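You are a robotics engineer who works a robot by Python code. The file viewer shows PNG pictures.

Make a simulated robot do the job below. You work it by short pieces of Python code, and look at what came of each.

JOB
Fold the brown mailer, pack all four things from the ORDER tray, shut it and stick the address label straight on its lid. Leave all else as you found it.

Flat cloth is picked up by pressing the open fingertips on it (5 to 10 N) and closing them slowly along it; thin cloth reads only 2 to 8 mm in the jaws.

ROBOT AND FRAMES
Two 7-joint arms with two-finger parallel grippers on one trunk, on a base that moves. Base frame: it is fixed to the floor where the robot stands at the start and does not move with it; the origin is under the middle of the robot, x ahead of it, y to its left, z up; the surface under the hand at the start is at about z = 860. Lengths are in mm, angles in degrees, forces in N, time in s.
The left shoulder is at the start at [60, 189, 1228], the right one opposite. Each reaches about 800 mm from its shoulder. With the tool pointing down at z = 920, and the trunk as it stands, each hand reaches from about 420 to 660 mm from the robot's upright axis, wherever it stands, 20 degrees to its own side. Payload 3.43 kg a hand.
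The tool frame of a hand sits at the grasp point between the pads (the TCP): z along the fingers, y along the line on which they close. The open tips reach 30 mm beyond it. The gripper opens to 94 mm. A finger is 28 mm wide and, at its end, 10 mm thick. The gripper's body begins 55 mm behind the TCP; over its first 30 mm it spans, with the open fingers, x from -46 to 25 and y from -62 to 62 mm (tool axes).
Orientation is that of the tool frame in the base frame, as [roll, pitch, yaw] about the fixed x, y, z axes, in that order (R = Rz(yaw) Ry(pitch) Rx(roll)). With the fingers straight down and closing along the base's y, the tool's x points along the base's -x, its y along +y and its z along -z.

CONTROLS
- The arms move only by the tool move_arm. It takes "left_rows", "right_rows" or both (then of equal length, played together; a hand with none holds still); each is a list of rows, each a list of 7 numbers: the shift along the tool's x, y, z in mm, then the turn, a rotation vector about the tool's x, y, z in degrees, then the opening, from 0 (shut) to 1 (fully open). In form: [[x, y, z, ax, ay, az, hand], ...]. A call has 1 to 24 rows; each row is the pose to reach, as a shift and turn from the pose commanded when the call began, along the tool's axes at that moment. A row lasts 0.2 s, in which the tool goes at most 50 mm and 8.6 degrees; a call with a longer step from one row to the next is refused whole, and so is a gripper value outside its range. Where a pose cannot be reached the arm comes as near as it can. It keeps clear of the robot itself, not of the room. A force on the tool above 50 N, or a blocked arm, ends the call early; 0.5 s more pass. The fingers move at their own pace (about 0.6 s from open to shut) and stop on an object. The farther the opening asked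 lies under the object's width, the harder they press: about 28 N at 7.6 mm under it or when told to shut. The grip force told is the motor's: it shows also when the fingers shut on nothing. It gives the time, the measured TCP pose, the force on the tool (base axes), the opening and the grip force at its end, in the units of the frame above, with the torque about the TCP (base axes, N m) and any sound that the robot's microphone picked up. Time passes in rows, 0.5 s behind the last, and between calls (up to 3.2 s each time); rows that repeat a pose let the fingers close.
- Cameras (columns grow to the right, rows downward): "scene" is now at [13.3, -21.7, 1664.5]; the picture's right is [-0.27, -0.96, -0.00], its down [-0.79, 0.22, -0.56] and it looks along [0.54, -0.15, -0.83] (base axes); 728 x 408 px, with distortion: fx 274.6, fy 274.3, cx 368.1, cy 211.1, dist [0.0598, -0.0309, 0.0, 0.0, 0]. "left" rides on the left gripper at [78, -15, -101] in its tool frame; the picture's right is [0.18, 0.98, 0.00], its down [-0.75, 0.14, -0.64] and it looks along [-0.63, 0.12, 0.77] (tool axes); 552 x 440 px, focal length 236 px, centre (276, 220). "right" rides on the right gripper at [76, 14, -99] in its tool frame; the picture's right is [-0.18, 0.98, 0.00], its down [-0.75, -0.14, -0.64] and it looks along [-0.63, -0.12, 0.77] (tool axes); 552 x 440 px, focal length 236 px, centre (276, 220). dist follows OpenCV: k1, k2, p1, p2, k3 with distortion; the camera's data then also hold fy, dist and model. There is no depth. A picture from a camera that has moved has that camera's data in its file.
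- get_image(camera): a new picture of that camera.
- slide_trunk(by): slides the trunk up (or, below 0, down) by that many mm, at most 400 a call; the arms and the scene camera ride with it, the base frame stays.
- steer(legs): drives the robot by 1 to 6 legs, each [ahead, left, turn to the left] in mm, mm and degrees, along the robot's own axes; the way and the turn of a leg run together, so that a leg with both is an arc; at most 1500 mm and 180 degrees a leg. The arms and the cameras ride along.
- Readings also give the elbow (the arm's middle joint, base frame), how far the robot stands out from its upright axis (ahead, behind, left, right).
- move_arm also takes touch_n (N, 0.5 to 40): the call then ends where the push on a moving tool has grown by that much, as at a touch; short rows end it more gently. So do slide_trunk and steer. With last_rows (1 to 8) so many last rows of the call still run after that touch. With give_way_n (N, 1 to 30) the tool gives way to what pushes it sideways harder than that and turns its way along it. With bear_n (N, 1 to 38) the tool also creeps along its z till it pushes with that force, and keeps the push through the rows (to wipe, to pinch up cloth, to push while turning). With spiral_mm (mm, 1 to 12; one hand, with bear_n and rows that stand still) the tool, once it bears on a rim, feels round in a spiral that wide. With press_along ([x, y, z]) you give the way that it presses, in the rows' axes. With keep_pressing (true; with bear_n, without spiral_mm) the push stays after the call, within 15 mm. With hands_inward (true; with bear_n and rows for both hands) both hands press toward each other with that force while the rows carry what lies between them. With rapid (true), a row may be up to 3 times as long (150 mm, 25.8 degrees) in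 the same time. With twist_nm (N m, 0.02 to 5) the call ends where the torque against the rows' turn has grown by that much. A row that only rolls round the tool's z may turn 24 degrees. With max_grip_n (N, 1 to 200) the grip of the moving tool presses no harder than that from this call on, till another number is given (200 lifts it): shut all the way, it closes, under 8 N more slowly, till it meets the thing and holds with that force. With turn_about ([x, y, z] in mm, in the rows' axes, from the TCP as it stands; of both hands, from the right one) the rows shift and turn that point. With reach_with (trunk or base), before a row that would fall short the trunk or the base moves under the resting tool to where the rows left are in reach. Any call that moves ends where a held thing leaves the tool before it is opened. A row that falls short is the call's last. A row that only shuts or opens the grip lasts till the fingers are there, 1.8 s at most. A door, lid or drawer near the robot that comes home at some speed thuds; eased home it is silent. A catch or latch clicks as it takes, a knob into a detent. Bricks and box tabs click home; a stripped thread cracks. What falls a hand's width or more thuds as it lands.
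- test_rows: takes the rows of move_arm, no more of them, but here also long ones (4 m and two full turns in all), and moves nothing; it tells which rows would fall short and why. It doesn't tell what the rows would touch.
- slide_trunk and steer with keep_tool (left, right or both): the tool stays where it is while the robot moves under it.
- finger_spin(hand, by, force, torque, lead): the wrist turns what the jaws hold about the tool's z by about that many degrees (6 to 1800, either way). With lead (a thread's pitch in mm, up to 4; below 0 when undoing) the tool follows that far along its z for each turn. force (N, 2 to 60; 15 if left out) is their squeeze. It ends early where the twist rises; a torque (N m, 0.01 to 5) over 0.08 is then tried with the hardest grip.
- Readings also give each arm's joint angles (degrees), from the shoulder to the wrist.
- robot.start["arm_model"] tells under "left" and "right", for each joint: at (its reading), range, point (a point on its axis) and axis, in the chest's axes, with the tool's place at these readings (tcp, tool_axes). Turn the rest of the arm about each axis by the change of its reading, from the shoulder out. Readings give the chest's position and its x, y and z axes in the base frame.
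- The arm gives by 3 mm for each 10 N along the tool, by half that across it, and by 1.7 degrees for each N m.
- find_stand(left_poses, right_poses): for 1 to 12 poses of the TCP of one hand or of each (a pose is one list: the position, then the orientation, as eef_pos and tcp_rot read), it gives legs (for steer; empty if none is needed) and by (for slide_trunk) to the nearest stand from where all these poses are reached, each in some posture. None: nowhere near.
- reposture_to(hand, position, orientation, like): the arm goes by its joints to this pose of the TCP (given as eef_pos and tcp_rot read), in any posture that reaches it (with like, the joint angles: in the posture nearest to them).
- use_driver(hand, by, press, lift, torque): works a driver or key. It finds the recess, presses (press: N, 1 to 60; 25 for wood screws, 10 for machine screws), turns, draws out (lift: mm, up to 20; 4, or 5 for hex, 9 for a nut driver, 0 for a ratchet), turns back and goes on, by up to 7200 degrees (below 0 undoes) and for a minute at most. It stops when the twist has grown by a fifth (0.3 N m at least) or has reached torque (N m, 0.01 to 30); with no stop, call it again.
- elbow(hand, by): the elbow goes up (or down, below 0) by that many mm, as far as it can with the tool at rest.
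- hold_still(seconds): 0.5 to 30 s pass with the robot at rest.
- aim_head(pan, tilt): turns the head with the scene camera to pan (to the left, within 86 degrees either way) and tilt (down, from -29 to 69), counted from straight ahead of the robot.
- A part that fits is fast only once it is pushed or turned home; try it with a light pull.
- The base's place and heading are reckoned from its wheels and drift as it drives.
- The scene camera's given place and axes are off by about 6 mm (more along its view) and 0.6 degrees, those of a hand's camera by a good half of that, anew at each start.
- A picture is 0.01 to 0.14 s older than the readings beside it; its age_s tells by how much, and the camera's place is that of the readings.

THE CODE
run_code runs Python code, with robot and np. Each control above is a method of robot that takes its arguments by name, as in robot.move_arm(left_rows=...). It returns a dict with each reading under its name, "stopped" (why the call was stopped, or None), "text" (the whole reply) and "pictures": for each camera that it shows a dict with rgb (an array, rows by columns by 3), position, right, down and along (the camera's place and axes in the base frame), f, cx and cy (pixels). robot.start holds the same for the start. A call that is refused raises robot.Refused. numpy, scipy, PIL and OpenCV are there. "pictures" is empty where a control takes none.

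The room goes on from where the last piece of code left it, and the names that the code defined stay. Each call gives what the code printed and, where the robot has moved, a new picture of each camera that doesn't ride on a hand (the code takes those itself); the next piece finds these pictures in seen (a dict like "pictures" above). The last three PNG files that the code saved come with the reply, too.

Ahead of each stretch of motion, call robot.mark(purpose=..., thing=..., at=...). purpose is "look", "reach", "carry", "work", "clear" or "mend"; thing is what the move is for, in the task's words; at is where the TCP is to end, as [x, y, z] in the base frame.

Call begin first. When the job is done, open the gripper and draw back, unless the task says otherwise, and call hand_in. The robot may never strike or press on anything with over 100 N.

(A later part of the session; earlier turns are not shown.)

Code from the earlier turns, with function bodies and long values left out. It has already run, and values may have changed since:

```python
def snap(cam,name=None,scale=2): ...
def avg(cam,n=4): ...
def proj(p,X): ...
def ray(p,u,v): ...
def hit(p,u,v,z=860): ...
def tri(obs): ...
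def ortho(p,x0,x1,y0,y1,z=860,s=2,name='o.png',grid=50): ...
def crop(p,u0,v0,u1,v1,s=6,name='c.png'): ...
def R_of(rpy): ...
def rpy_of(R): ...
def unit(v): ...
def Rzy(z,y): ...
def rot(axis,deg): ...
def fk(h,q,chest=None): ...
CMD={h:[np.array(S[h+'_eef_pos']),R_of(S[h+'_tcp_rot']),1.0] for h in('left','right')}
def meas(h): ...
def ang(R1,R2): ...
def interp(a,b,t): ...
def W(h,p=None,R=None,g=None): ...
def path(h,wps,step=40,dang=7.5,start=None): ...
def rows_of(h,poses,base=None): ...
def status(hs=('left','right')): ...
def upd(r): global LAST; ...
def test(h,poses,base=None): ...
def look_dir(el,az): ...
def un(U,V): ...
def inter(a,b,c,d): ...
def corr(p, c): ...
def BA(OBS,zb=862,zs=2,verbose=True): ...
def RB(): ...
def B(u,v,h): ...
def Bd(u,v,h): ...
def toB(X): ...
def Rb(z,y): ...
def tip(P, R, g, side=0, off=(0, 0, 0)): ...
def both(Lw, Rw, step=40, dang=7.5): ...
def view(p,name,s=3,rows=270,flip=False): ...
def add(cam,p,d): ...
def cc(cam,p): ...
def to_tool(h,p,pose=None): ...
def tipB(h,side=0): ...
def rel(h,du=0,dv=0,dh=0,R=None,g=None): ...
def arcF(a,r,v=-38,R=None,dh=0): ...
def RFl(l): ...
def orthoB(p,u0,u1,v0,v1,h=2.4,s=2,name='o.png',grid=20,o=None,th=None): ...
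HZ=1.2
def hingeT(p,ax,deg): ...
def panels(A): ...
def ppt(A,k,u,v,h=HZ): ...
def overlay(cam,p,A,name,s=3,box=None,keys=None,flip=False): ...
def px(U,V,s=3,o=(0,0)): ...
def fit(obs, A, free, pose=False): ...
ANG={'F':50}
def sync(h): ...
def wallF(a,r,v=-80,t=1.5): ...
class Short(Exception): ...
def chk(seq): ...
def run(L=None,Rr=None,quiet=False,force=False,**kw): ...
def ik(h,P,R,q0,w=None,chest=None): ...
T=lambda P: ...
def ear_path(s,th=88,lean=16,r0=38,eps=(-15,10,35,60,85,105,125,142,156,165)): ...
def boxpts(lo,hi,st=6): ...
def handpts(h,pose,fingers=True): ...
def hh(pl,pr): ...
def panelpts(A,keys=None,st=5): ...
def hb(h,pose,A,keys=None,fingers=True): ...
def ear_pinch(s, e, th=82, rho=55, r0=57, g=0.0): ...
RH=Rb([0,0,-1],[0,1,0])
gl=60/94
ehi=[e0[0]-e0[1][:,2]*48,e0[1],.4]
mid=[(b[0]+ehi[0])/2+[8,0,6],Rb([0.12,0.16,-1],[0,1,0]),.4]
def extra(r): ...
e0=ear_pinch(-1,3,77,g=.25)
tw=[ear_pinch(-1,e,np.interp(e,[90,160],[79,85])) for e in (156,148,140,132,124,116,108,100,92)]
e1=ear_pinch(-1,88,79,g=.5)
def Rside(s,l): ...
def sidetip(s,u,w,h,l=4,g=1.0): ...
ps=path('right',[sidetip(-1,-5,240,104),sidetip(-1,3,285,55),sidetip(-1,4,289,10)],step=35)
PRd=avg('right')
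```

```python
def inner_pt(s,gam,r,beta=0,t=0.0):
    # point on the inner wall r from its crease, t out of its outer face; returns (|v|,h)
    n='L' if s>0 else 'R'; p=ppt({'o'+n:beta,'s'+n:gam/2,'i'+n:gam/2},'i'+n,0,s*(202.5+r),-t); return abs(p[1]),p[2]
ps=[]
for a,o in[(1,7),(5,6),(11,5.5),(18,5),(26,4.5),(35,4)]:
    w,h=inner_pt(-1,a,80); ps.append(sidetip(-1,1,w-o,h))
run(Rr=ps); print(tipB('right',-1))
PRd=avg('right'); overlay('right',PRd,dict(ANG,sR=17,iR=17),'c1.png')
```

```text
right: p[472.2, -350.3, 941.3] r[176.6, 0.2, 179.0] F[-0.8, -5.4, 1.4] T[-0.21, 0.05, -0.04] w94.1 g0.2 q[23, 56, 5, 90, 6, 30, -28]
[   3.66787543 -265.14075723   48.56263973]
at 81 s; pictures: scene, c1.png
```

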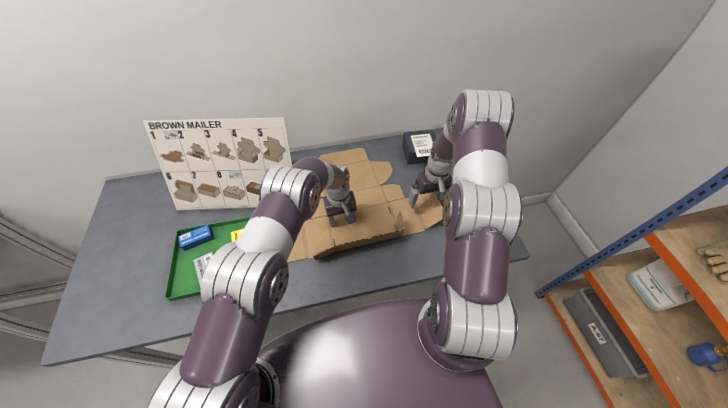

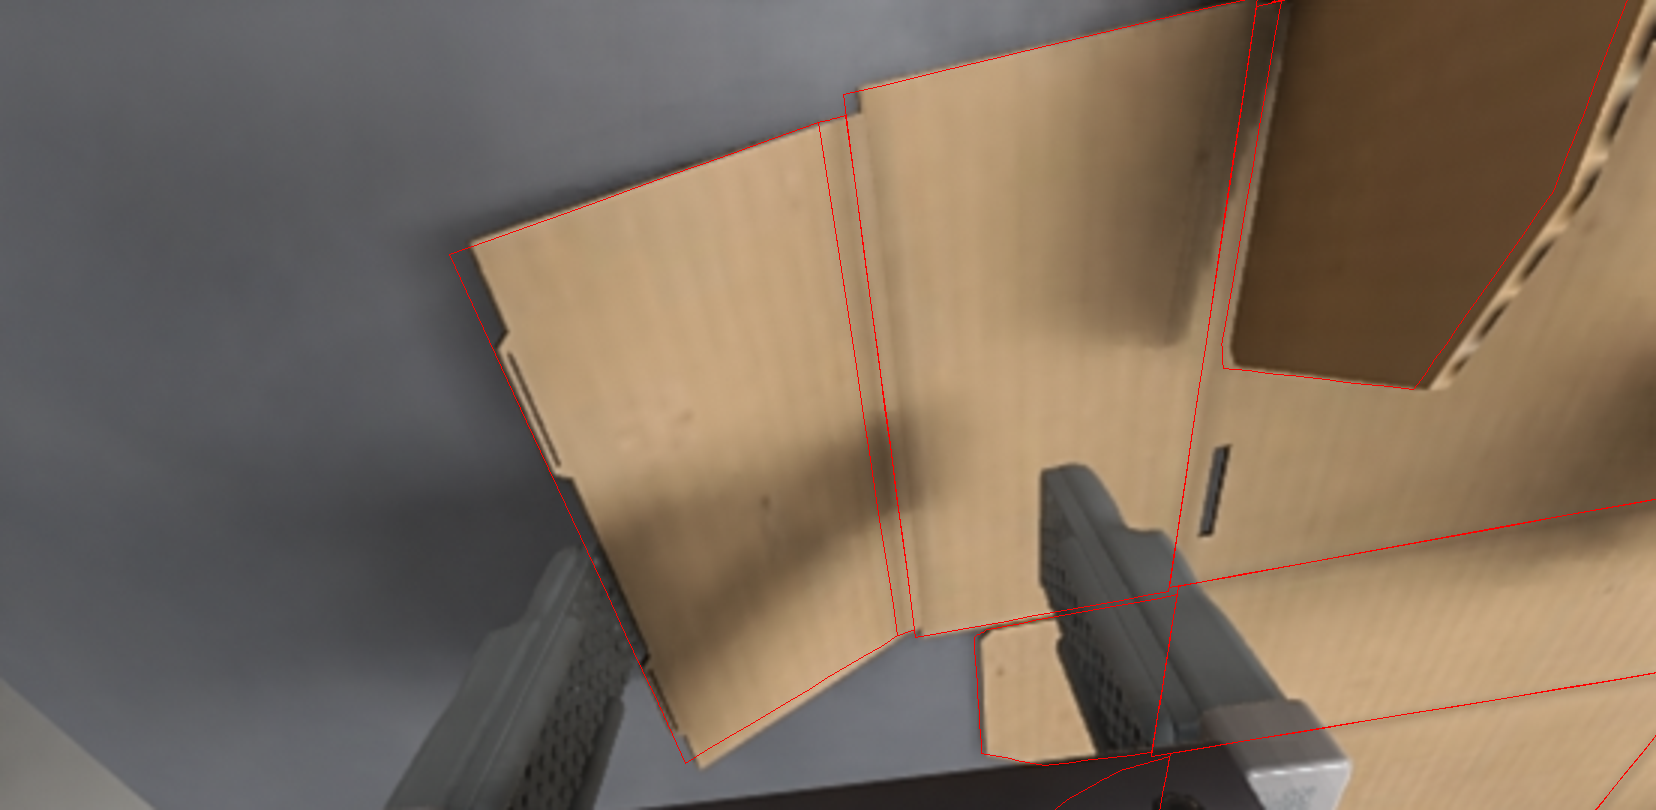

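```python
ps=[]
for a,r,o,u in[(45,80,4,1),(55,79,3.5,1),(66,74,3,4),(78,68,2,9),(91,65,1,14),(105,64,0,19),(119,64,0,22),(133,64,0,22),(146,64,0,22),(156,64,0,22),(161,64,0,22)]:
    w,h=inner_pt(-1,a,r)
    if 60<a<85: w,_=inner_pt(-1,a,80)
    ps.append(sidetip(-1,u,w-o,h))
print([round(hb('right',p,ANG,['F','eFR'])) for p in ps],round(hh(meas('left')+(gl,),ps[-1])))
run(Rr=ps); print(tipB('right',-1))
PRd=avg('right'); overlay('right',PRd,dict(ANG,sR=80,iR=80),'c1.png')
```

```text
[29, 23, 15, 16, 24, 37, 51, 44, 34, 28, 25] 27
 right: p[495.8, -222.3, 923.7] r[176.3, 0.1, 179.4] F[0.1, -1.4, 0.2] T[-0.09, -0.01, 0.01] w94.1 g0.0 q[6, 57, 8, 90, 8, 26, -13]
[  25.46943901 -136.60550213   30.72633657]
at 83 s; pictures: scene, c1.png
```

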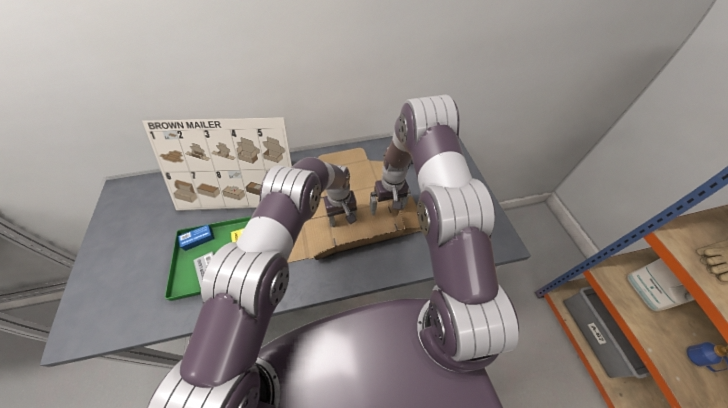

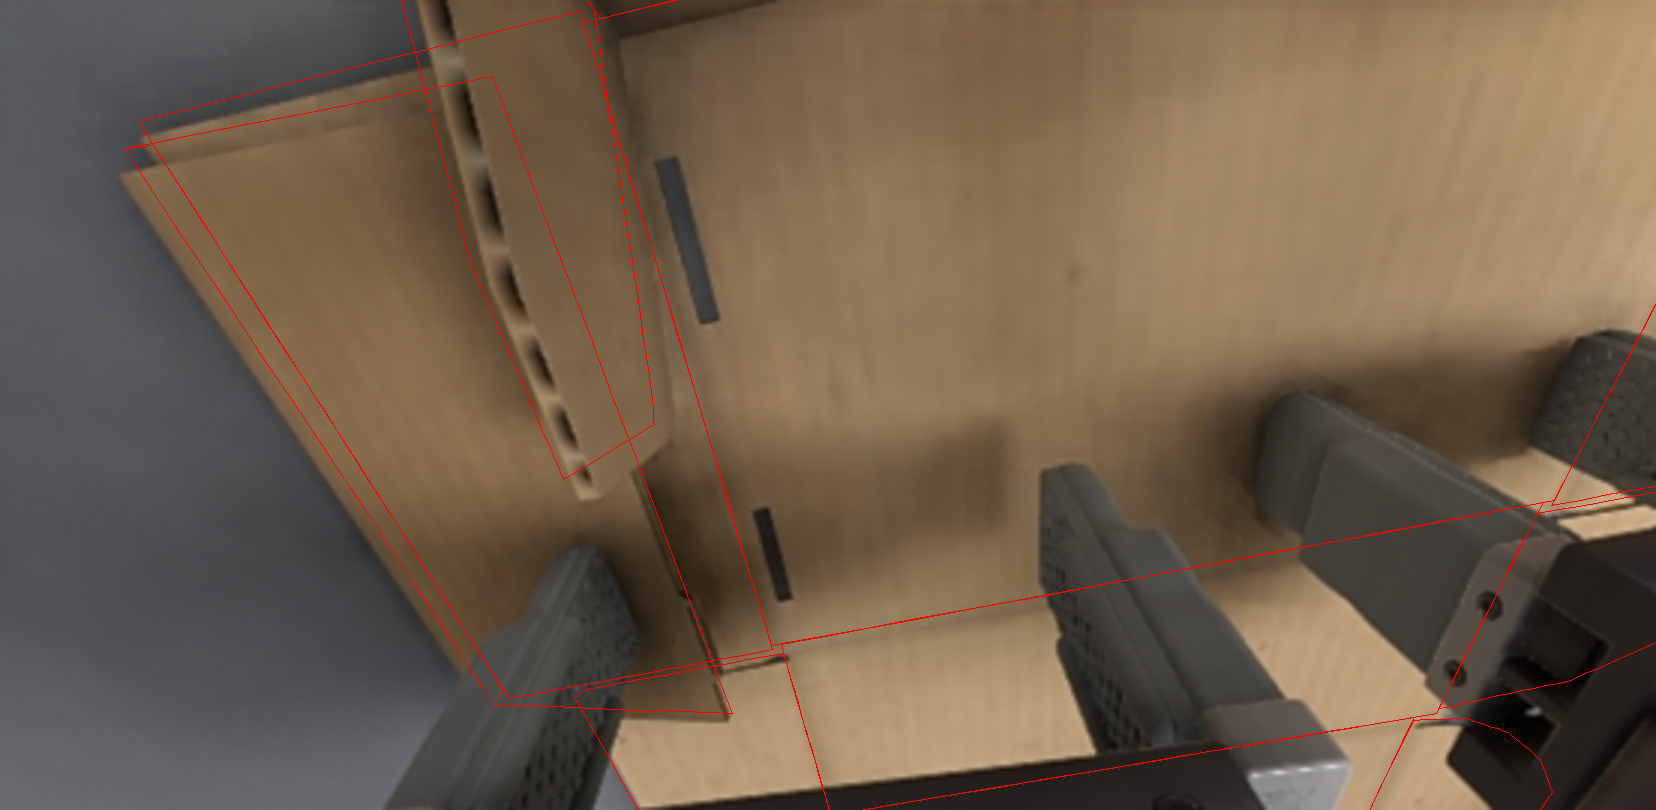

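```python
ps=[]
for a,r,u in[(146,64,22),(125,64,22),(103,64,24),(82,64,28),(62,66,34),(48,72,45)]:
    w,h=inner_pt(-1,a,r)
    if a<85: w,_=inner_pt(-1,a,80)
    ps.append(sidetip(-1,u,w,h))
robot.mark(purpose='reach',thing='brown mailer: right back ear',at=sidetip(-1,103,180,0)[0].tolist())
ps+=path('right',[sidetip(-1,100,245,55),sidetip(-1,103,184,10)],step=30,start=ps[-1])
run(Rr=ps); print(tipB('right',-1))
PRd=avg('right'); ANG.update(sR=35,iR=35); overlay('right',PRd,ANG,'c1.png'); overlay('scene',avg('scene'),ANG,'c2.png',s=5)
```

```text
right: p[575.7, -268.8, 902.3] r[176.1, 0.1, 179.2] F[-0.6, -0.1, -0.3] T[-0.02, 0.0, 0.0] w94.1 g0.1 q[10, 75, 0, 62, 6, 43, -14]
[ 105.94794406 -181.7033097     9.16940267]
at 86 s; pictures: scene, c1.png, c2.png
```

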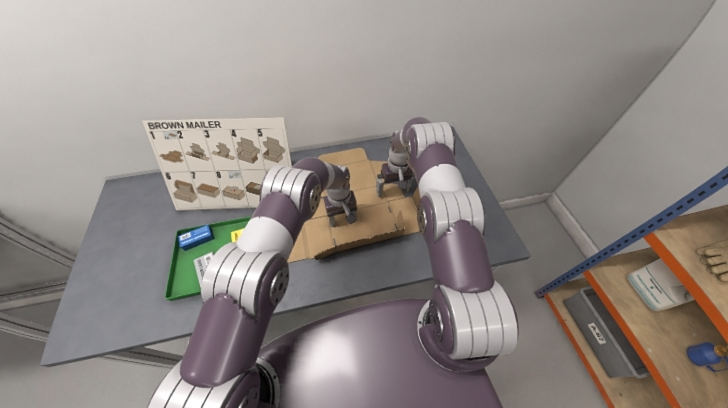

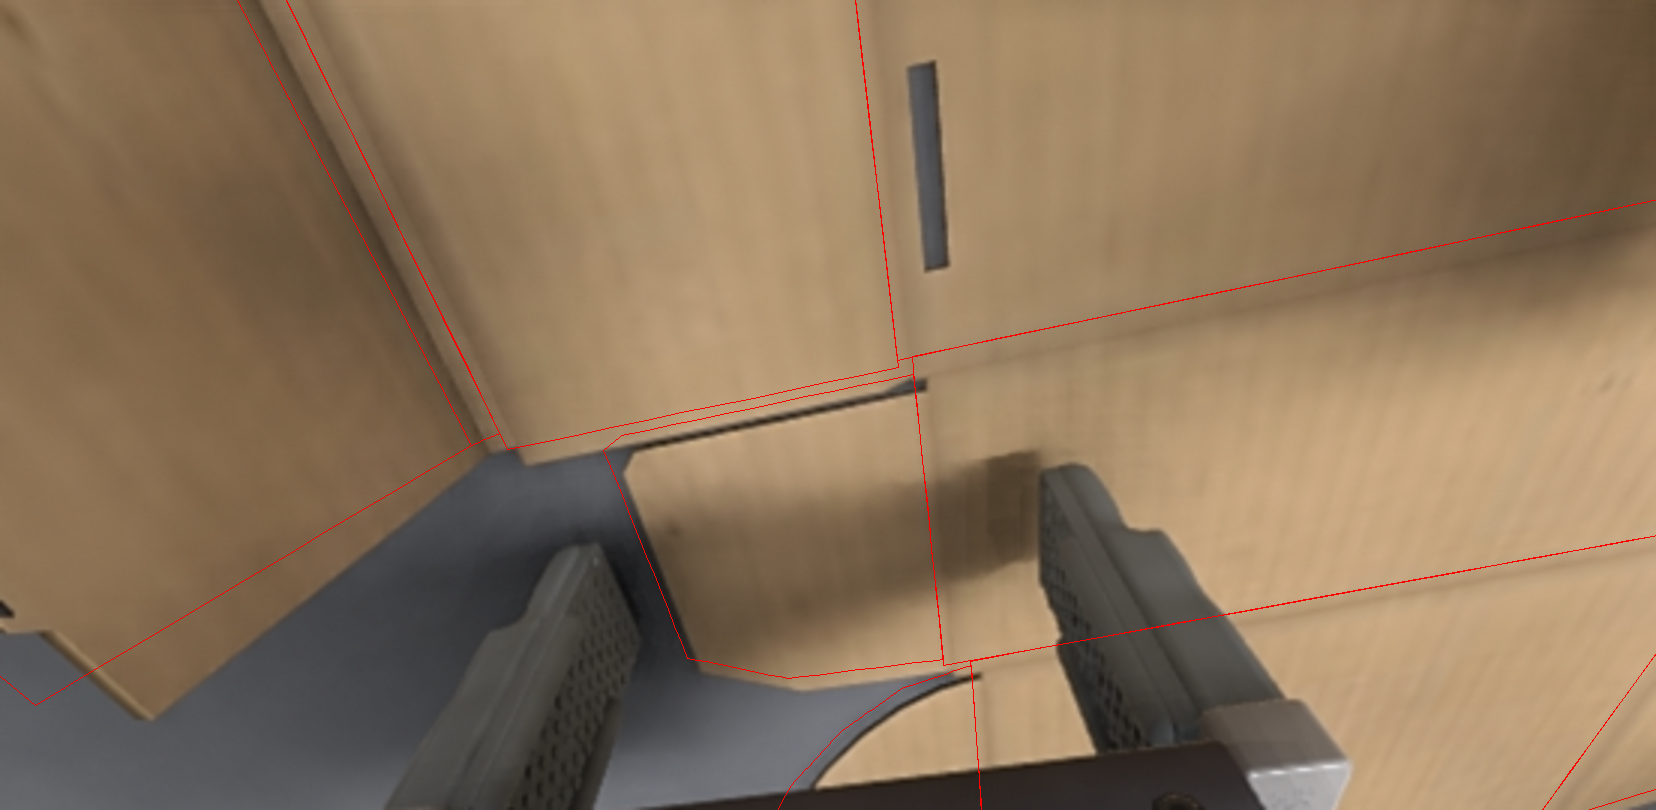

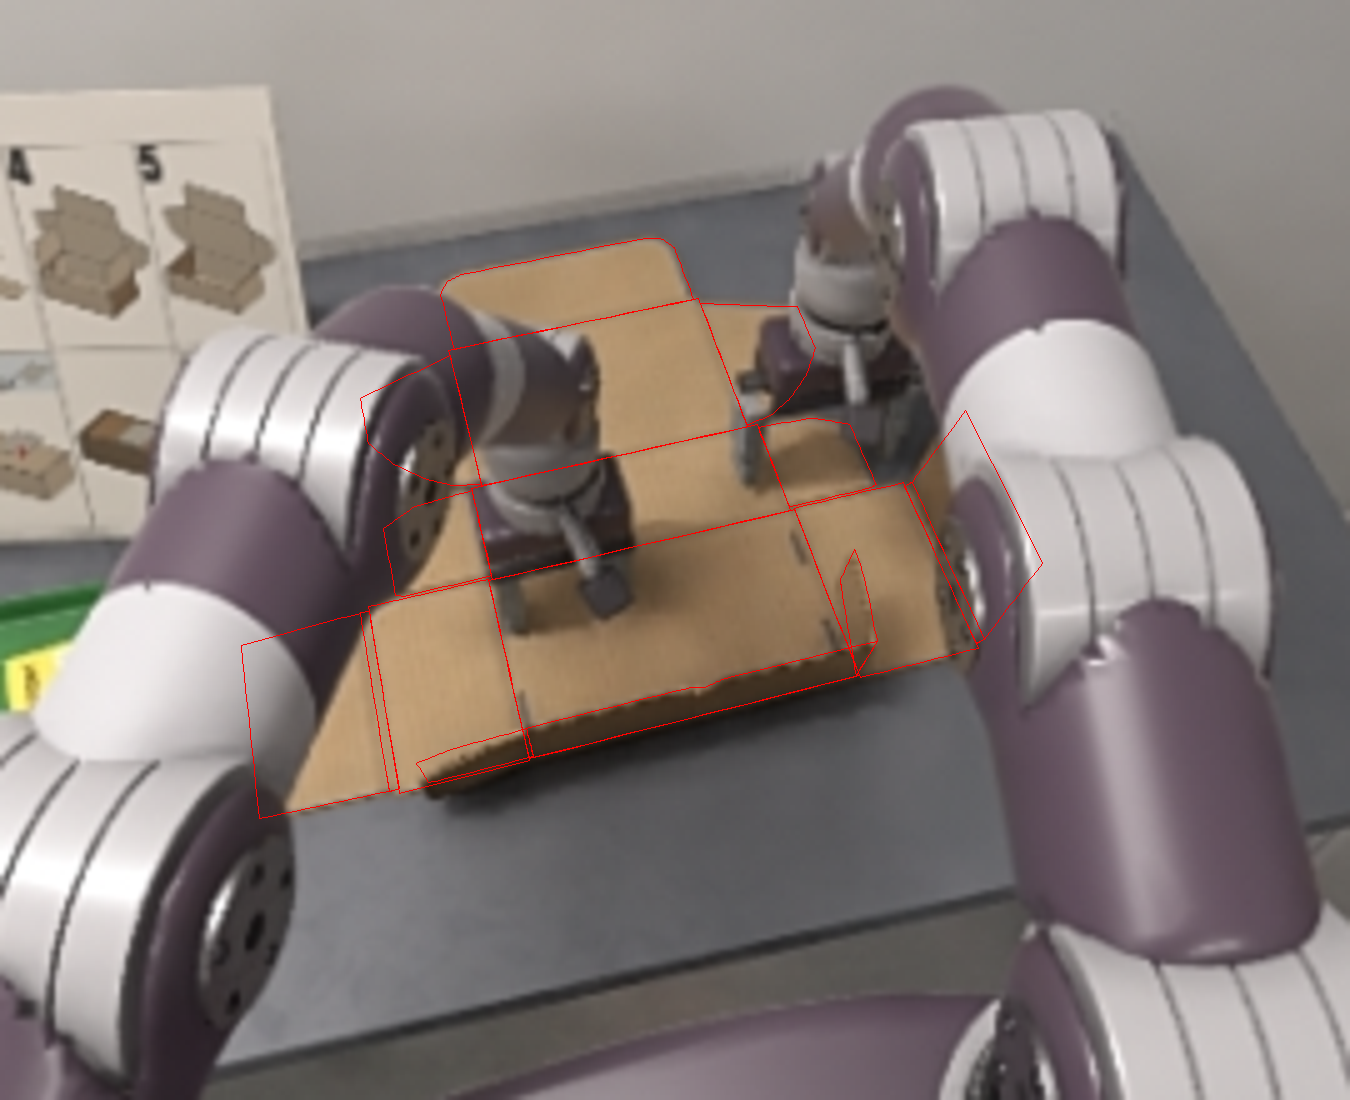

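```python
fit([('right',PRd,'base',(23.1,-106.7,2.4),px(921,64)),('right',PRd,'base',(52.1,-106.7,2.4),px(936,268)),('right',PRd,'oR',(72.5,-196.3,2.4),px(526,465)),('right',PRd,'eBR',(76.8,-176.8,2.4),px(624,473)),('right',PRd,'eBR',(135.4,-176.8,2.4),px(703,668)),('right',PRd,'lid',(154.4,-104,2.4),px(981,677)),('right',PRd,'iR',(65,-283.2),px(150,718))],ANG,['iR'],pose=True)
print(tipB('right',-1),toB(CMD['right'][0])-toB(meas('right')[0]))
robot.mark(purpose='work',thing='brown mailer: fold the right back ear',at=sidetip(-1,103,60,12)[0].tolist())
run(Rr=[sidetip(-1,102,183,4),sidetip(-1,102,181,1.2),sidetip(-1,102,178.5,0.3),sidetip(-1,102,176,0.2),sidetip(-1,102,173.5,0.2)]); print(tipB('right',-1)); status(['left'])
PRd=avg('right'); overlay('right',PRd,ANG,'c1.png')
```

```text
{'iR': 43.3} pose [ 475.4 -127.2  860. ] -0.86 res [-0.   1.3  0.1 -0.4  0.8 -0.4 -0.1 -2.9  0.1  0.1 -1.2 -1.7  0.1  1.5]
[ 102.53329817 -185.0124557     9.16940267] [-2.79940036 -2.40120524  0.90547577]
  right off by [ 3.7 -3.5 -0.1] mm, 0.7 deg
 right: p[579.1, -260.9, 893.3] r[176.7, 0.2, 179.1] F[-0.7, -12.0, -0.5] T[-0.43, 0.03, -0.03] w94.1 g0.2 q[9, 76, 0, 61, 5, 43, -12]
[ 105.79232561 -177.40712043    0.641557  ]
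 left: p[508.5, -65.2, 892.5] r[-180.0, 0.2, 179.3] F[-1.9, 8.4, 26.5] T[0.05, 0.1, 0.16] w59.9 g0.0 q[-29, 71, 7, 61, 0, 40, 29]
at 87 s; pictures: scene, c1.png
```

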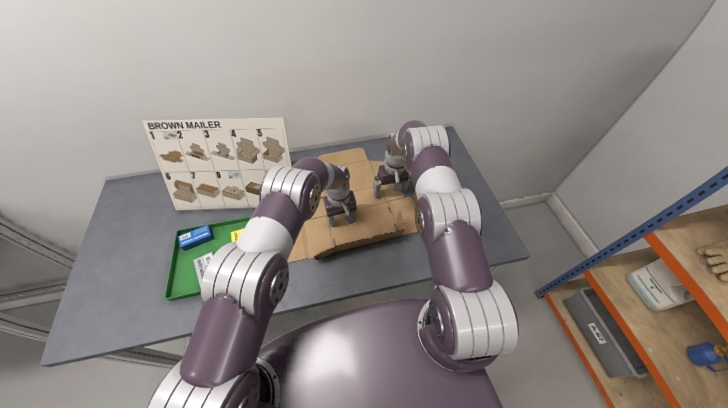

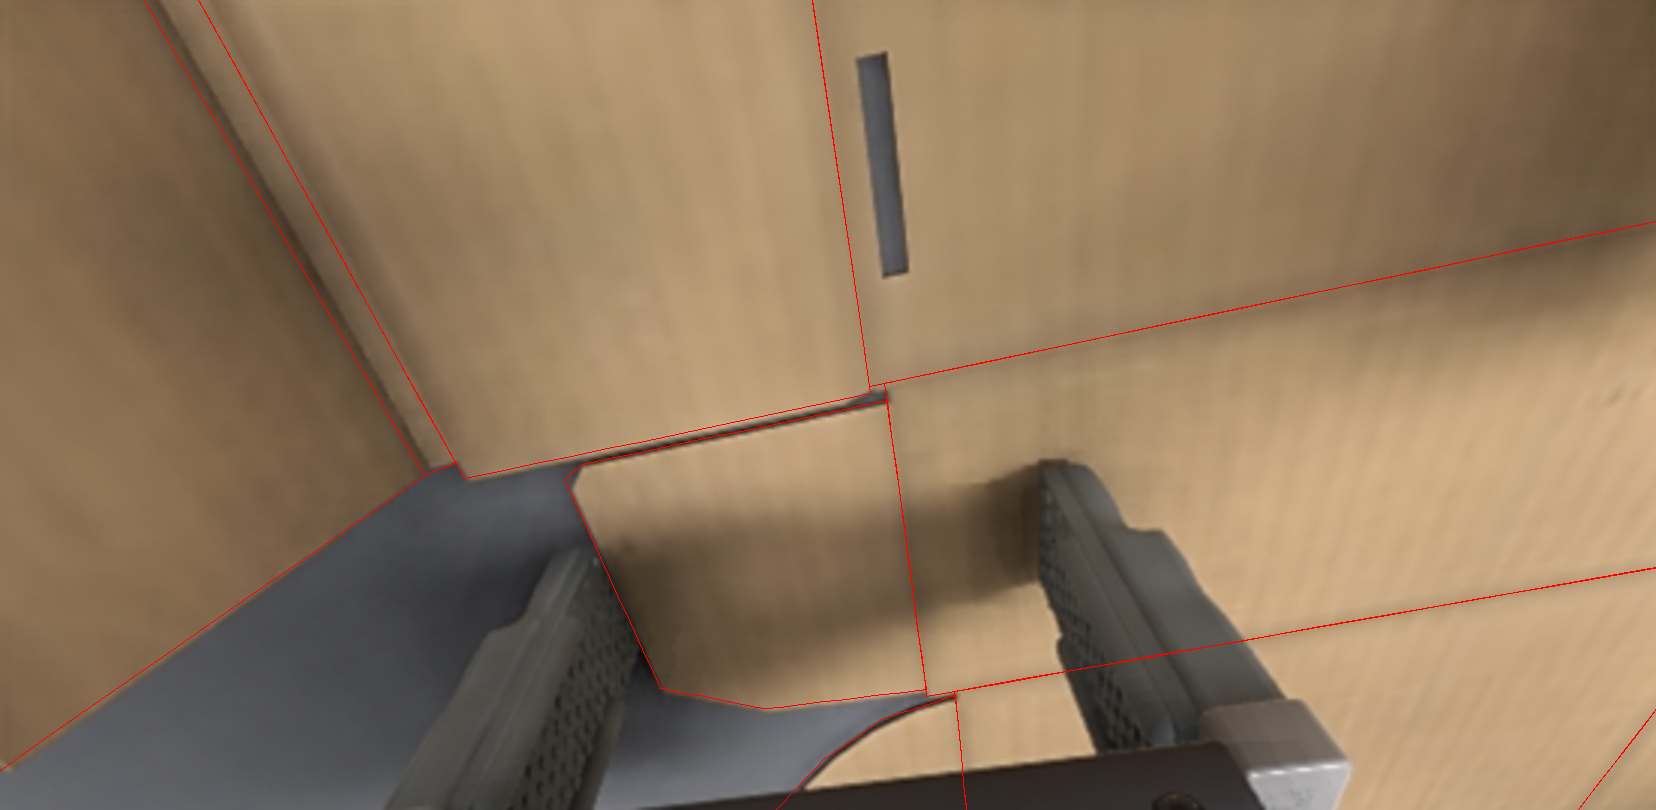

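```python
def ear_pt(a,r,t=0.0):
    a=np.radians(a); return 109.5+r*np.cos(a)+t*np.sin(a),HZ+r*np.sin(a)-t*np.cos(a)
def back_ear_rows(s,u):
    p1=[];p2=[]
    for a,r,o,l,g in[(1,66.5,3.2,4,1),(6,66.5,3.2,4,1),(13,66.5,3,4,1),(22,66.5,3,4,1),(33,66.5,2.5,4,1),(45,66.5,2,4,1),(57,65,2,6,1),(70,60,1.5,9,.95),(84,55,1,12,.85),(100,52,0,15,.75),(117,52,0,18,.65),(133,52,0,21,.55)]:
        w,h=ear_pt(a,r)
        if 50<a<80: w,_=ear_pt(a,66.5)
        p1.append(sidetip(s,u,w-o,h-1,l,g))
    for a in(143,151,157,162,166):
        w,h=ear_pt(a,52,1.2); p2.append(sidetip(s,u,w,h,22,.5))
    return p1,p2
p1,p2=back_ear_rows(-1,102)
print([round(hh(meas('left')+(gl,),p)) for p in (p1+p2)[6:]],[round(hb('right',p,ANG,['F','eFR','iR'])) for p in (p1+p2)[::2]])
print(chk({'right':p1+p2}))
```

```text
[32, 26, 22, 21, 19, 17, 16, 12, 9, 8, 7] [23, 26, 35, 54, 78, 84, 72, 65, 60]
every row is in reach
at 87 s; pictures: scene
```

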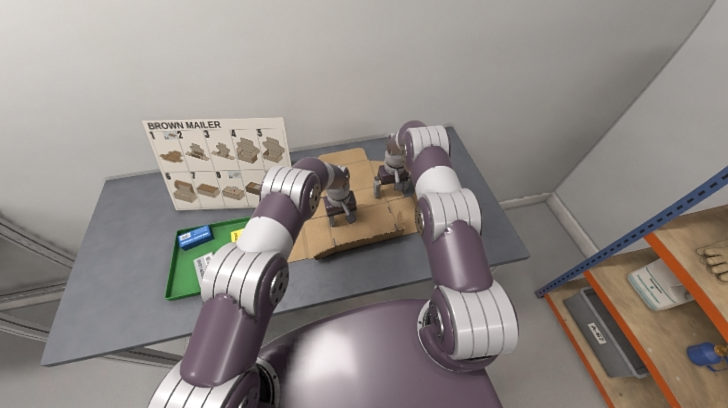

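```python
def back_ear_rows(s,u0,u1):
    p1=[];p2=[]
    for a,r,o,l,g in[(1,66.5,3.2,4,1),(6,66.5,3.2,4,1),(13,66.5,3,4,1),(22,66.5,3,4,1),(33,66.5,2.5,4,1),(45,66.5,2,4,1),(57,65,2,6,1),(70,60,1.5,9,.9),(84,55,1,13,.8),(100,52,0,17,.65),(117,52,0,21,.55),(133,52,0,24,.45)]:
        w,h=ear_pt(a,r)
        if 50<a<80: w,_=ear_pt(a,66.5)
        p1.append(sidetip(s,np.interp(a,[57,133],[u0,u1]),w-o,h-1,l,g))
    for a in(143,151,157,162,166):
        w,h=ear_pt(a,52,1.2); p2.append(sidetip(s,u1,w,h,24,.4))
    return p1,p2
p1,p2=back_ear_rows(-1,102,110)
print([round(hh(meas('left')+(gl,),p)) for p in (p1+p2)[6:]])
run(Rr=p1); PRd=avg('right'); overlay('right',PRd,dict(ANG,eBR=133),'c1.png')
run(Rr=p2,touch_n=8); print(tipB('right',-1))
PRd=avg('right'); overlay('right',PRd,dict(ANG,eBR=166),'c2.png')
```

```text
[32, 31, 28, 32, 29, 28, 25, 21, 19, 17, 16]
  right off by [4.9 1.6 0.2] mm, 0.3 deg
 right: p[589.3, -194.2, 934.4] r[156.2, 0.2, 179.2] F[-0.7, -0.4, 0.6] T[-0.03, -0.03, 0.01] w42.0 g0.0 q[10, 74, 0, 59, 30, 54, -28]
 right: p[588.4, -182.6, 909.1] r[156.2, 0.2, 179.2] F[-0.5, -1.5, 1.4] T[-0.06, -0.03, 0.02] w37.3 g0.0 q[8, 78, 1, 57, 31, 52, -28]
[113.96738421 -58.68917771  14.12530327]
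at 92 s; pictures: scene, c1.png, c2.png
```

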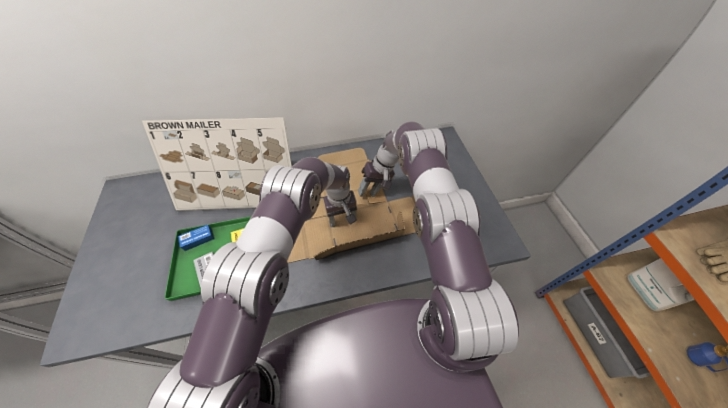

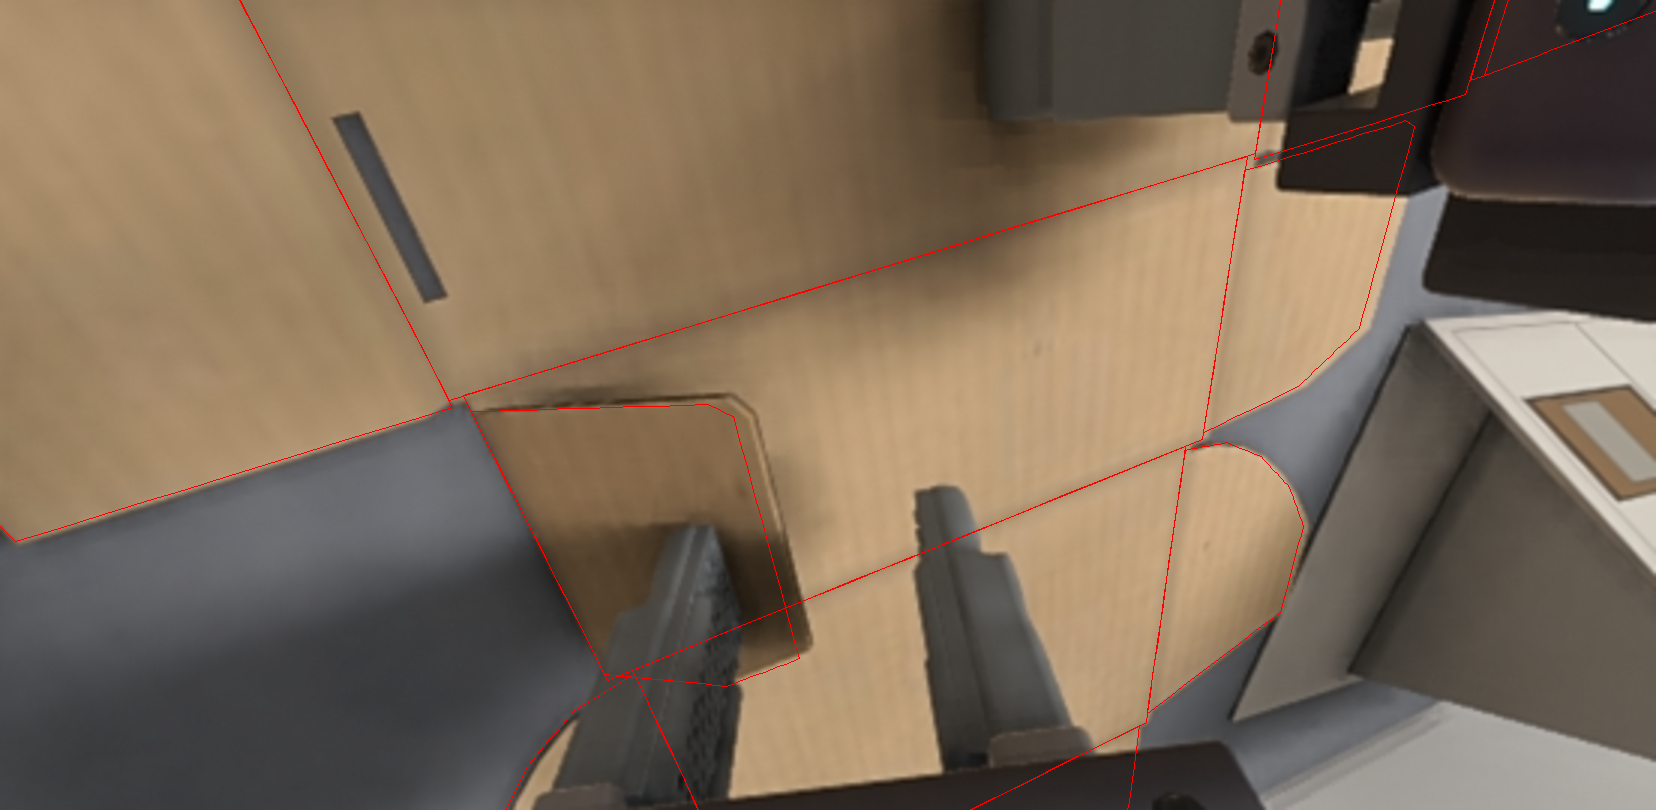

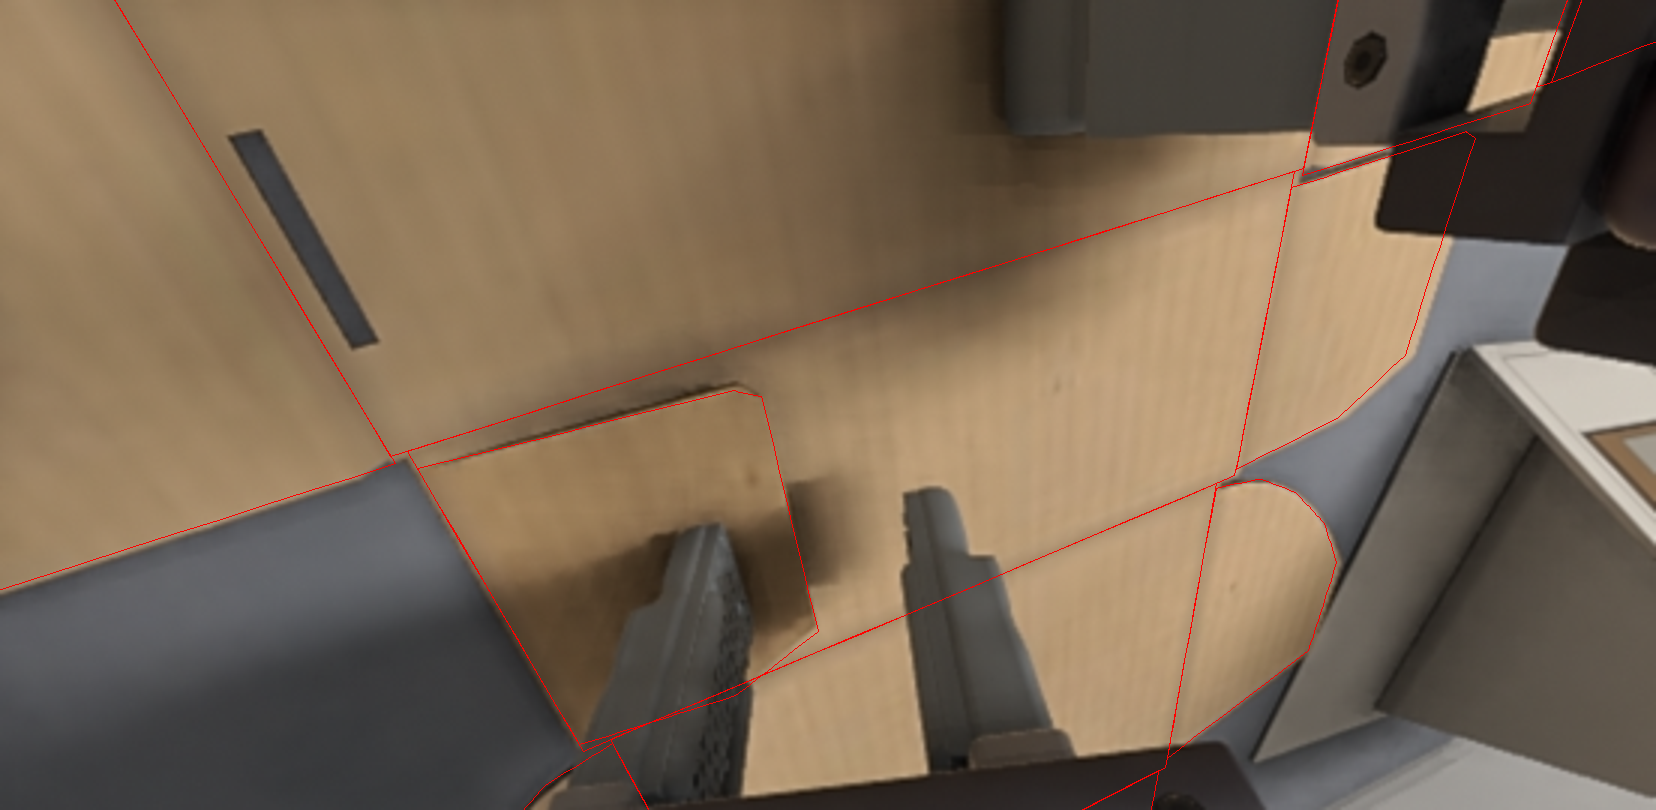

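```python
robot.mark(purpose='clear',thing='brown mailer: right back ear',at=sidetip(-1,106,125,80,15,.55)[0].tolist())
ps=[]
for a,r in[(150,53),(128,54),(106,56),(86,58),(74,66)]:
    w,h=ear_pt(a,r,1.2); ps.append(sidetip(-1,108,w,h,22,.5))
ps.append(sidetip(-1,104,132,84,16,.6))
run(Rr=ps,quiet=True); PRd=avg('right'); ANG['eBR']=86; overlay('right',PRd,ANG,'c1.png')
# left hand: off the base (its command lies about 11 mm deeper than it stands)
robot.mark(purpose='reach',thing='brown mailer: left front ear',at=ear_pinch(1,-8,76,g=.4)[0].tolist())
run(L=[rel('left',0,0,14),rel('left',0,0,45)],quiet=True); sync('left'); status()
ANG['eFL']=-8
e0=ear_pinch(1,-8,76,g=.45); ehi=[e0[0]-e0[1][:,2]*48,e0[1],.45]
RH=Rb([0,0,-1],[0,1,0])
l1=tip(B(10,85,100),Rb([0.04,-0.05,-1],[0.3,1,0]),.55)
r1=tip(B(70,-115,100),Rb([0,0.14,-1],[0,1,0]),gl); r2=tip(B(35,-63,70),RH,gl); r3=tip(B(35,-63,4),RH,gl)
mid=interp(l1,ehi,.5); mid[0]=mid[0]+[0,0,6]
Lp,Rp=both([l1,mid,ehi],[r1,r2,r3],step=32,dang=8.3)
print(len(Lp),[round(hh(a,b)) for a,b in zip(Lp,Rp)],[round(hb('right',b,ANG,['eBR','eFR','F','iR'])) for b in Rp],[round(hb('left',b,ANG,['eFL','F'])) for b in Lp])
print(chk({'left':Lp,'right':Rp}))
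```

```text
right hand would fall short: row 5 (row 5: joint 6 at its end (1 is at the shoulder); short by 16.0 mm and 0.0 degrees; another posture of the arm reaches the last pose; with reach_with the robot looks for a place from which the rows are in reach)
Traceback (most recent call last):
  File "code48", line 7, in <module>
    run(Rr=ps,quiet=True); PRd=avg('right'); ANG['eBR']=86; overlay('right',PRd,ANG,'c1.png')
    ~~~^^^^^^^^^^^^^^^^^^
  File "code27", line 16, in run
    if 'every row is in reach' not in t: print(t); raise Short('test failed')
                                                   ^^^^^^^^^^^^^^^^^^^^^^^^^^
Short: test failed
at 92 s; pictures: scene
```

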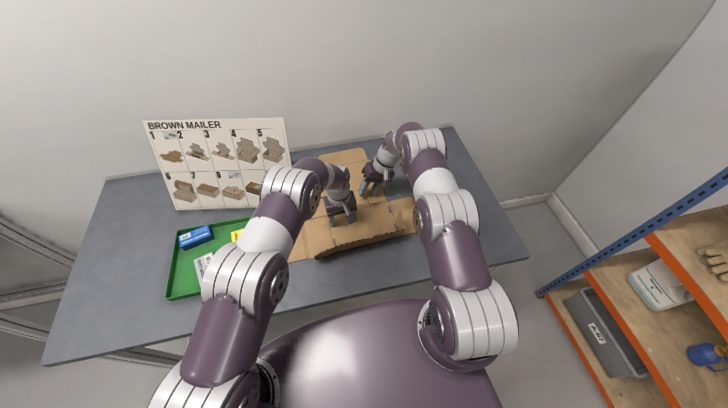

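```python
ps=[]
for a,r,l,g in[(150,53,22,.45),(128,54,18,.55),(106,56,13,.7),(86,58,9,.8),(74,66,6,.8)]:
    w,h=ear_pt(a,r,1.2); ps.append(sidetip(-1,np.interp(a,[74,150],[102,108]),w,h,l,g))
ps.append(sidetip(-1,98,132,86,4,.7))
run(Rr=ps,quiet=True); PRd=avg('right'); ANG['eBR']=86; overlay('right',PRd,ANG,'c1.png')
robot.mark(purpose='reach',thing='brown mailer: left front ear',at=ear_pinch(1,-8,76,g=.4)[0].tolist())
run(L=[rel('left',0,0,14),rel('left',0,0,45)],quiet=True); sync('left'); status()
ANG['eFL']=-8
e0=ear_pinch(1,-8,76,g=.45); ehi=[e0[0]-e0[1][:,2]*48,e0[1],.45]
RH=Rb([0,0,-1],[0,1,0])
l1=tip(B(10,85,100),Rb([0.04,-0.05,-1],[0.3,1,0]),.55)
r1=tip(B(70,-95,100),RH,gl); r2=tip(B(35,-63,70),RH,gl); r3=tip(B(35,-63,4),RH,gl)
mid=interp(l1,ehi,.5); mid[0]=mid[0]+[0,0,6]
Lp,Rp=both([l1,mid,ehi],[r1,r2,r3],step=32,dang=8.3)
print(len(Lp),[round(hh(a,b)) for a,b in zip(Lp,Rp)],[round(hb('right',b,ANG,['eBR','eFR','F','iR'])) for b in Rp],[round(hb('left',b,ANG,['eFL','F'])) for b in Lp])
print(chk({'left':Lp,'right':Rp}))
```

```text
left off by [ -0.8   0.9 -10.3] mm, 0.1 deg
 left: p[506.9, -64.7, 926.9] r[179.9, 0.1, 179.0] F[0.5, 2.0, -0.4] T[0.03, 0.01, 0.01] w59.9 g0.0 q[-30, 65, 8, 65, 0, 41, 29]
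 right: p[577.2, -229.4, 977.5] r[176.0, 0.0, 179.1] F[0.2, -0.1, -0.5] T[0.0, -0.02, 0.0] w65.5 g0.1 q[6, 62, 2, 70, 6, 46, -9]
17 [36, 37, 40, 46, 53, 60, 65, 68, 70, 69, 75, 73, 74, 78, 86, 97, 110] [27, 30, 33, 28, 23, 20, 19, 21, 24, 28, 28, 27, 26, 26, 26, 26, 21] [89, 84, 80, 76, 74, 64, 53, 43, 34, 28, 23, 22, 22, 24, 26, 30, 34]
every row is in reach
at 94 s; pictures: scene, c1.png
```

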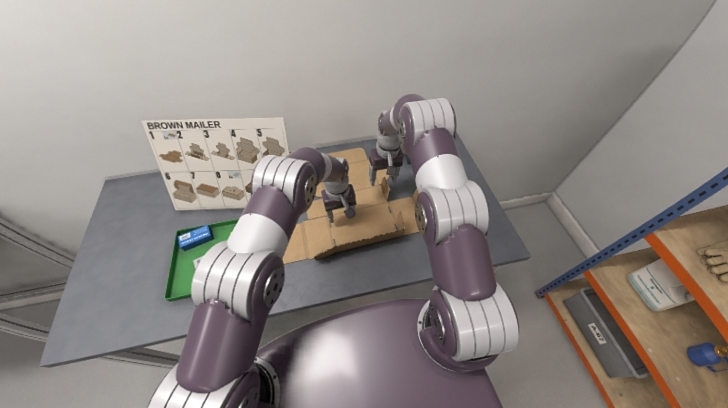

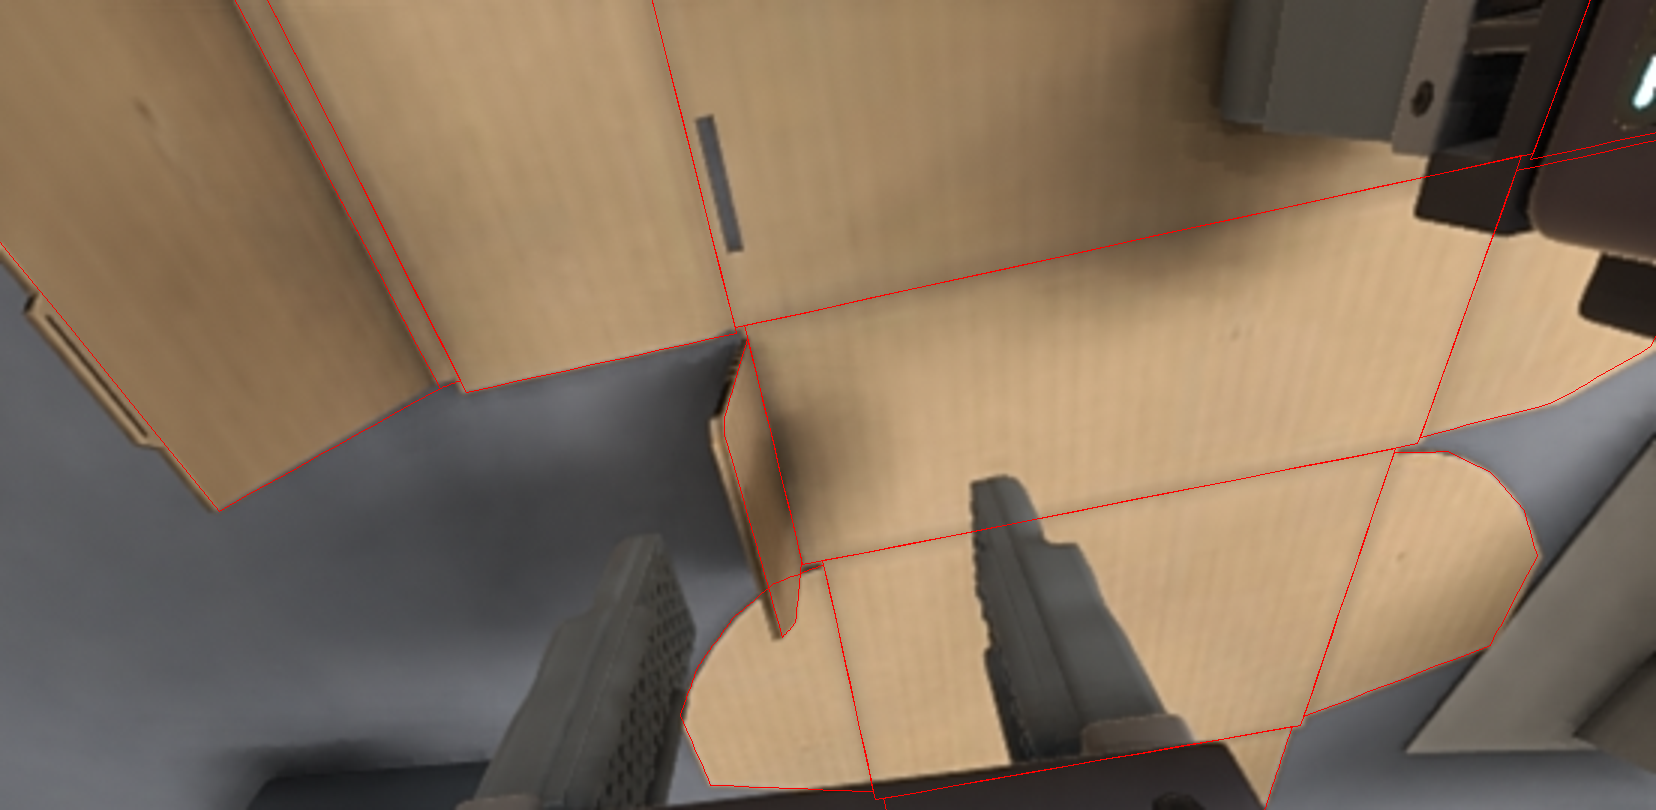

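```python
ANG['eBR']=84.5
run(L=Lp,Rr=Rp)
run(Rr=[W('right')]*3,bear_n=27,keep_pressing=True); print(tipB('right'))
PLd=avg('left'); overlay('left',PLd,ANG,'c1.png')
```

```text
left: p[366.2, 38.6, 989.9] r[-166.3, -2.2, -82.8] F[0.6, 0.2, -0.1] T[0.01, -0.01, 0.01] w43.3 g0.0 q[-30, 1, 64, 93, -34, 12, 160]
 right: p[511.8, -190.4, 893.3] r[179.9, 0.1, 179.1] F[0.4, 0.0, -0.3] T[-0.03, -0.01, 0.04] w59.8 g0.0 q[0, 60, 12, 82, 0, 26, 1]
 right: p[513.2, -190.1, 894.5] r[180.0, 0.3, 179.2] F[-2.0, -2.7, 26.5] T[0.01, 0.21, 0.02] w59.6 g0.1 q[0, 61, 12, 81, 0, 26, 1]
[ 38.91802686 -62.35526815   4.50041123]
at 100 s; pictures: scene, c1.png
```

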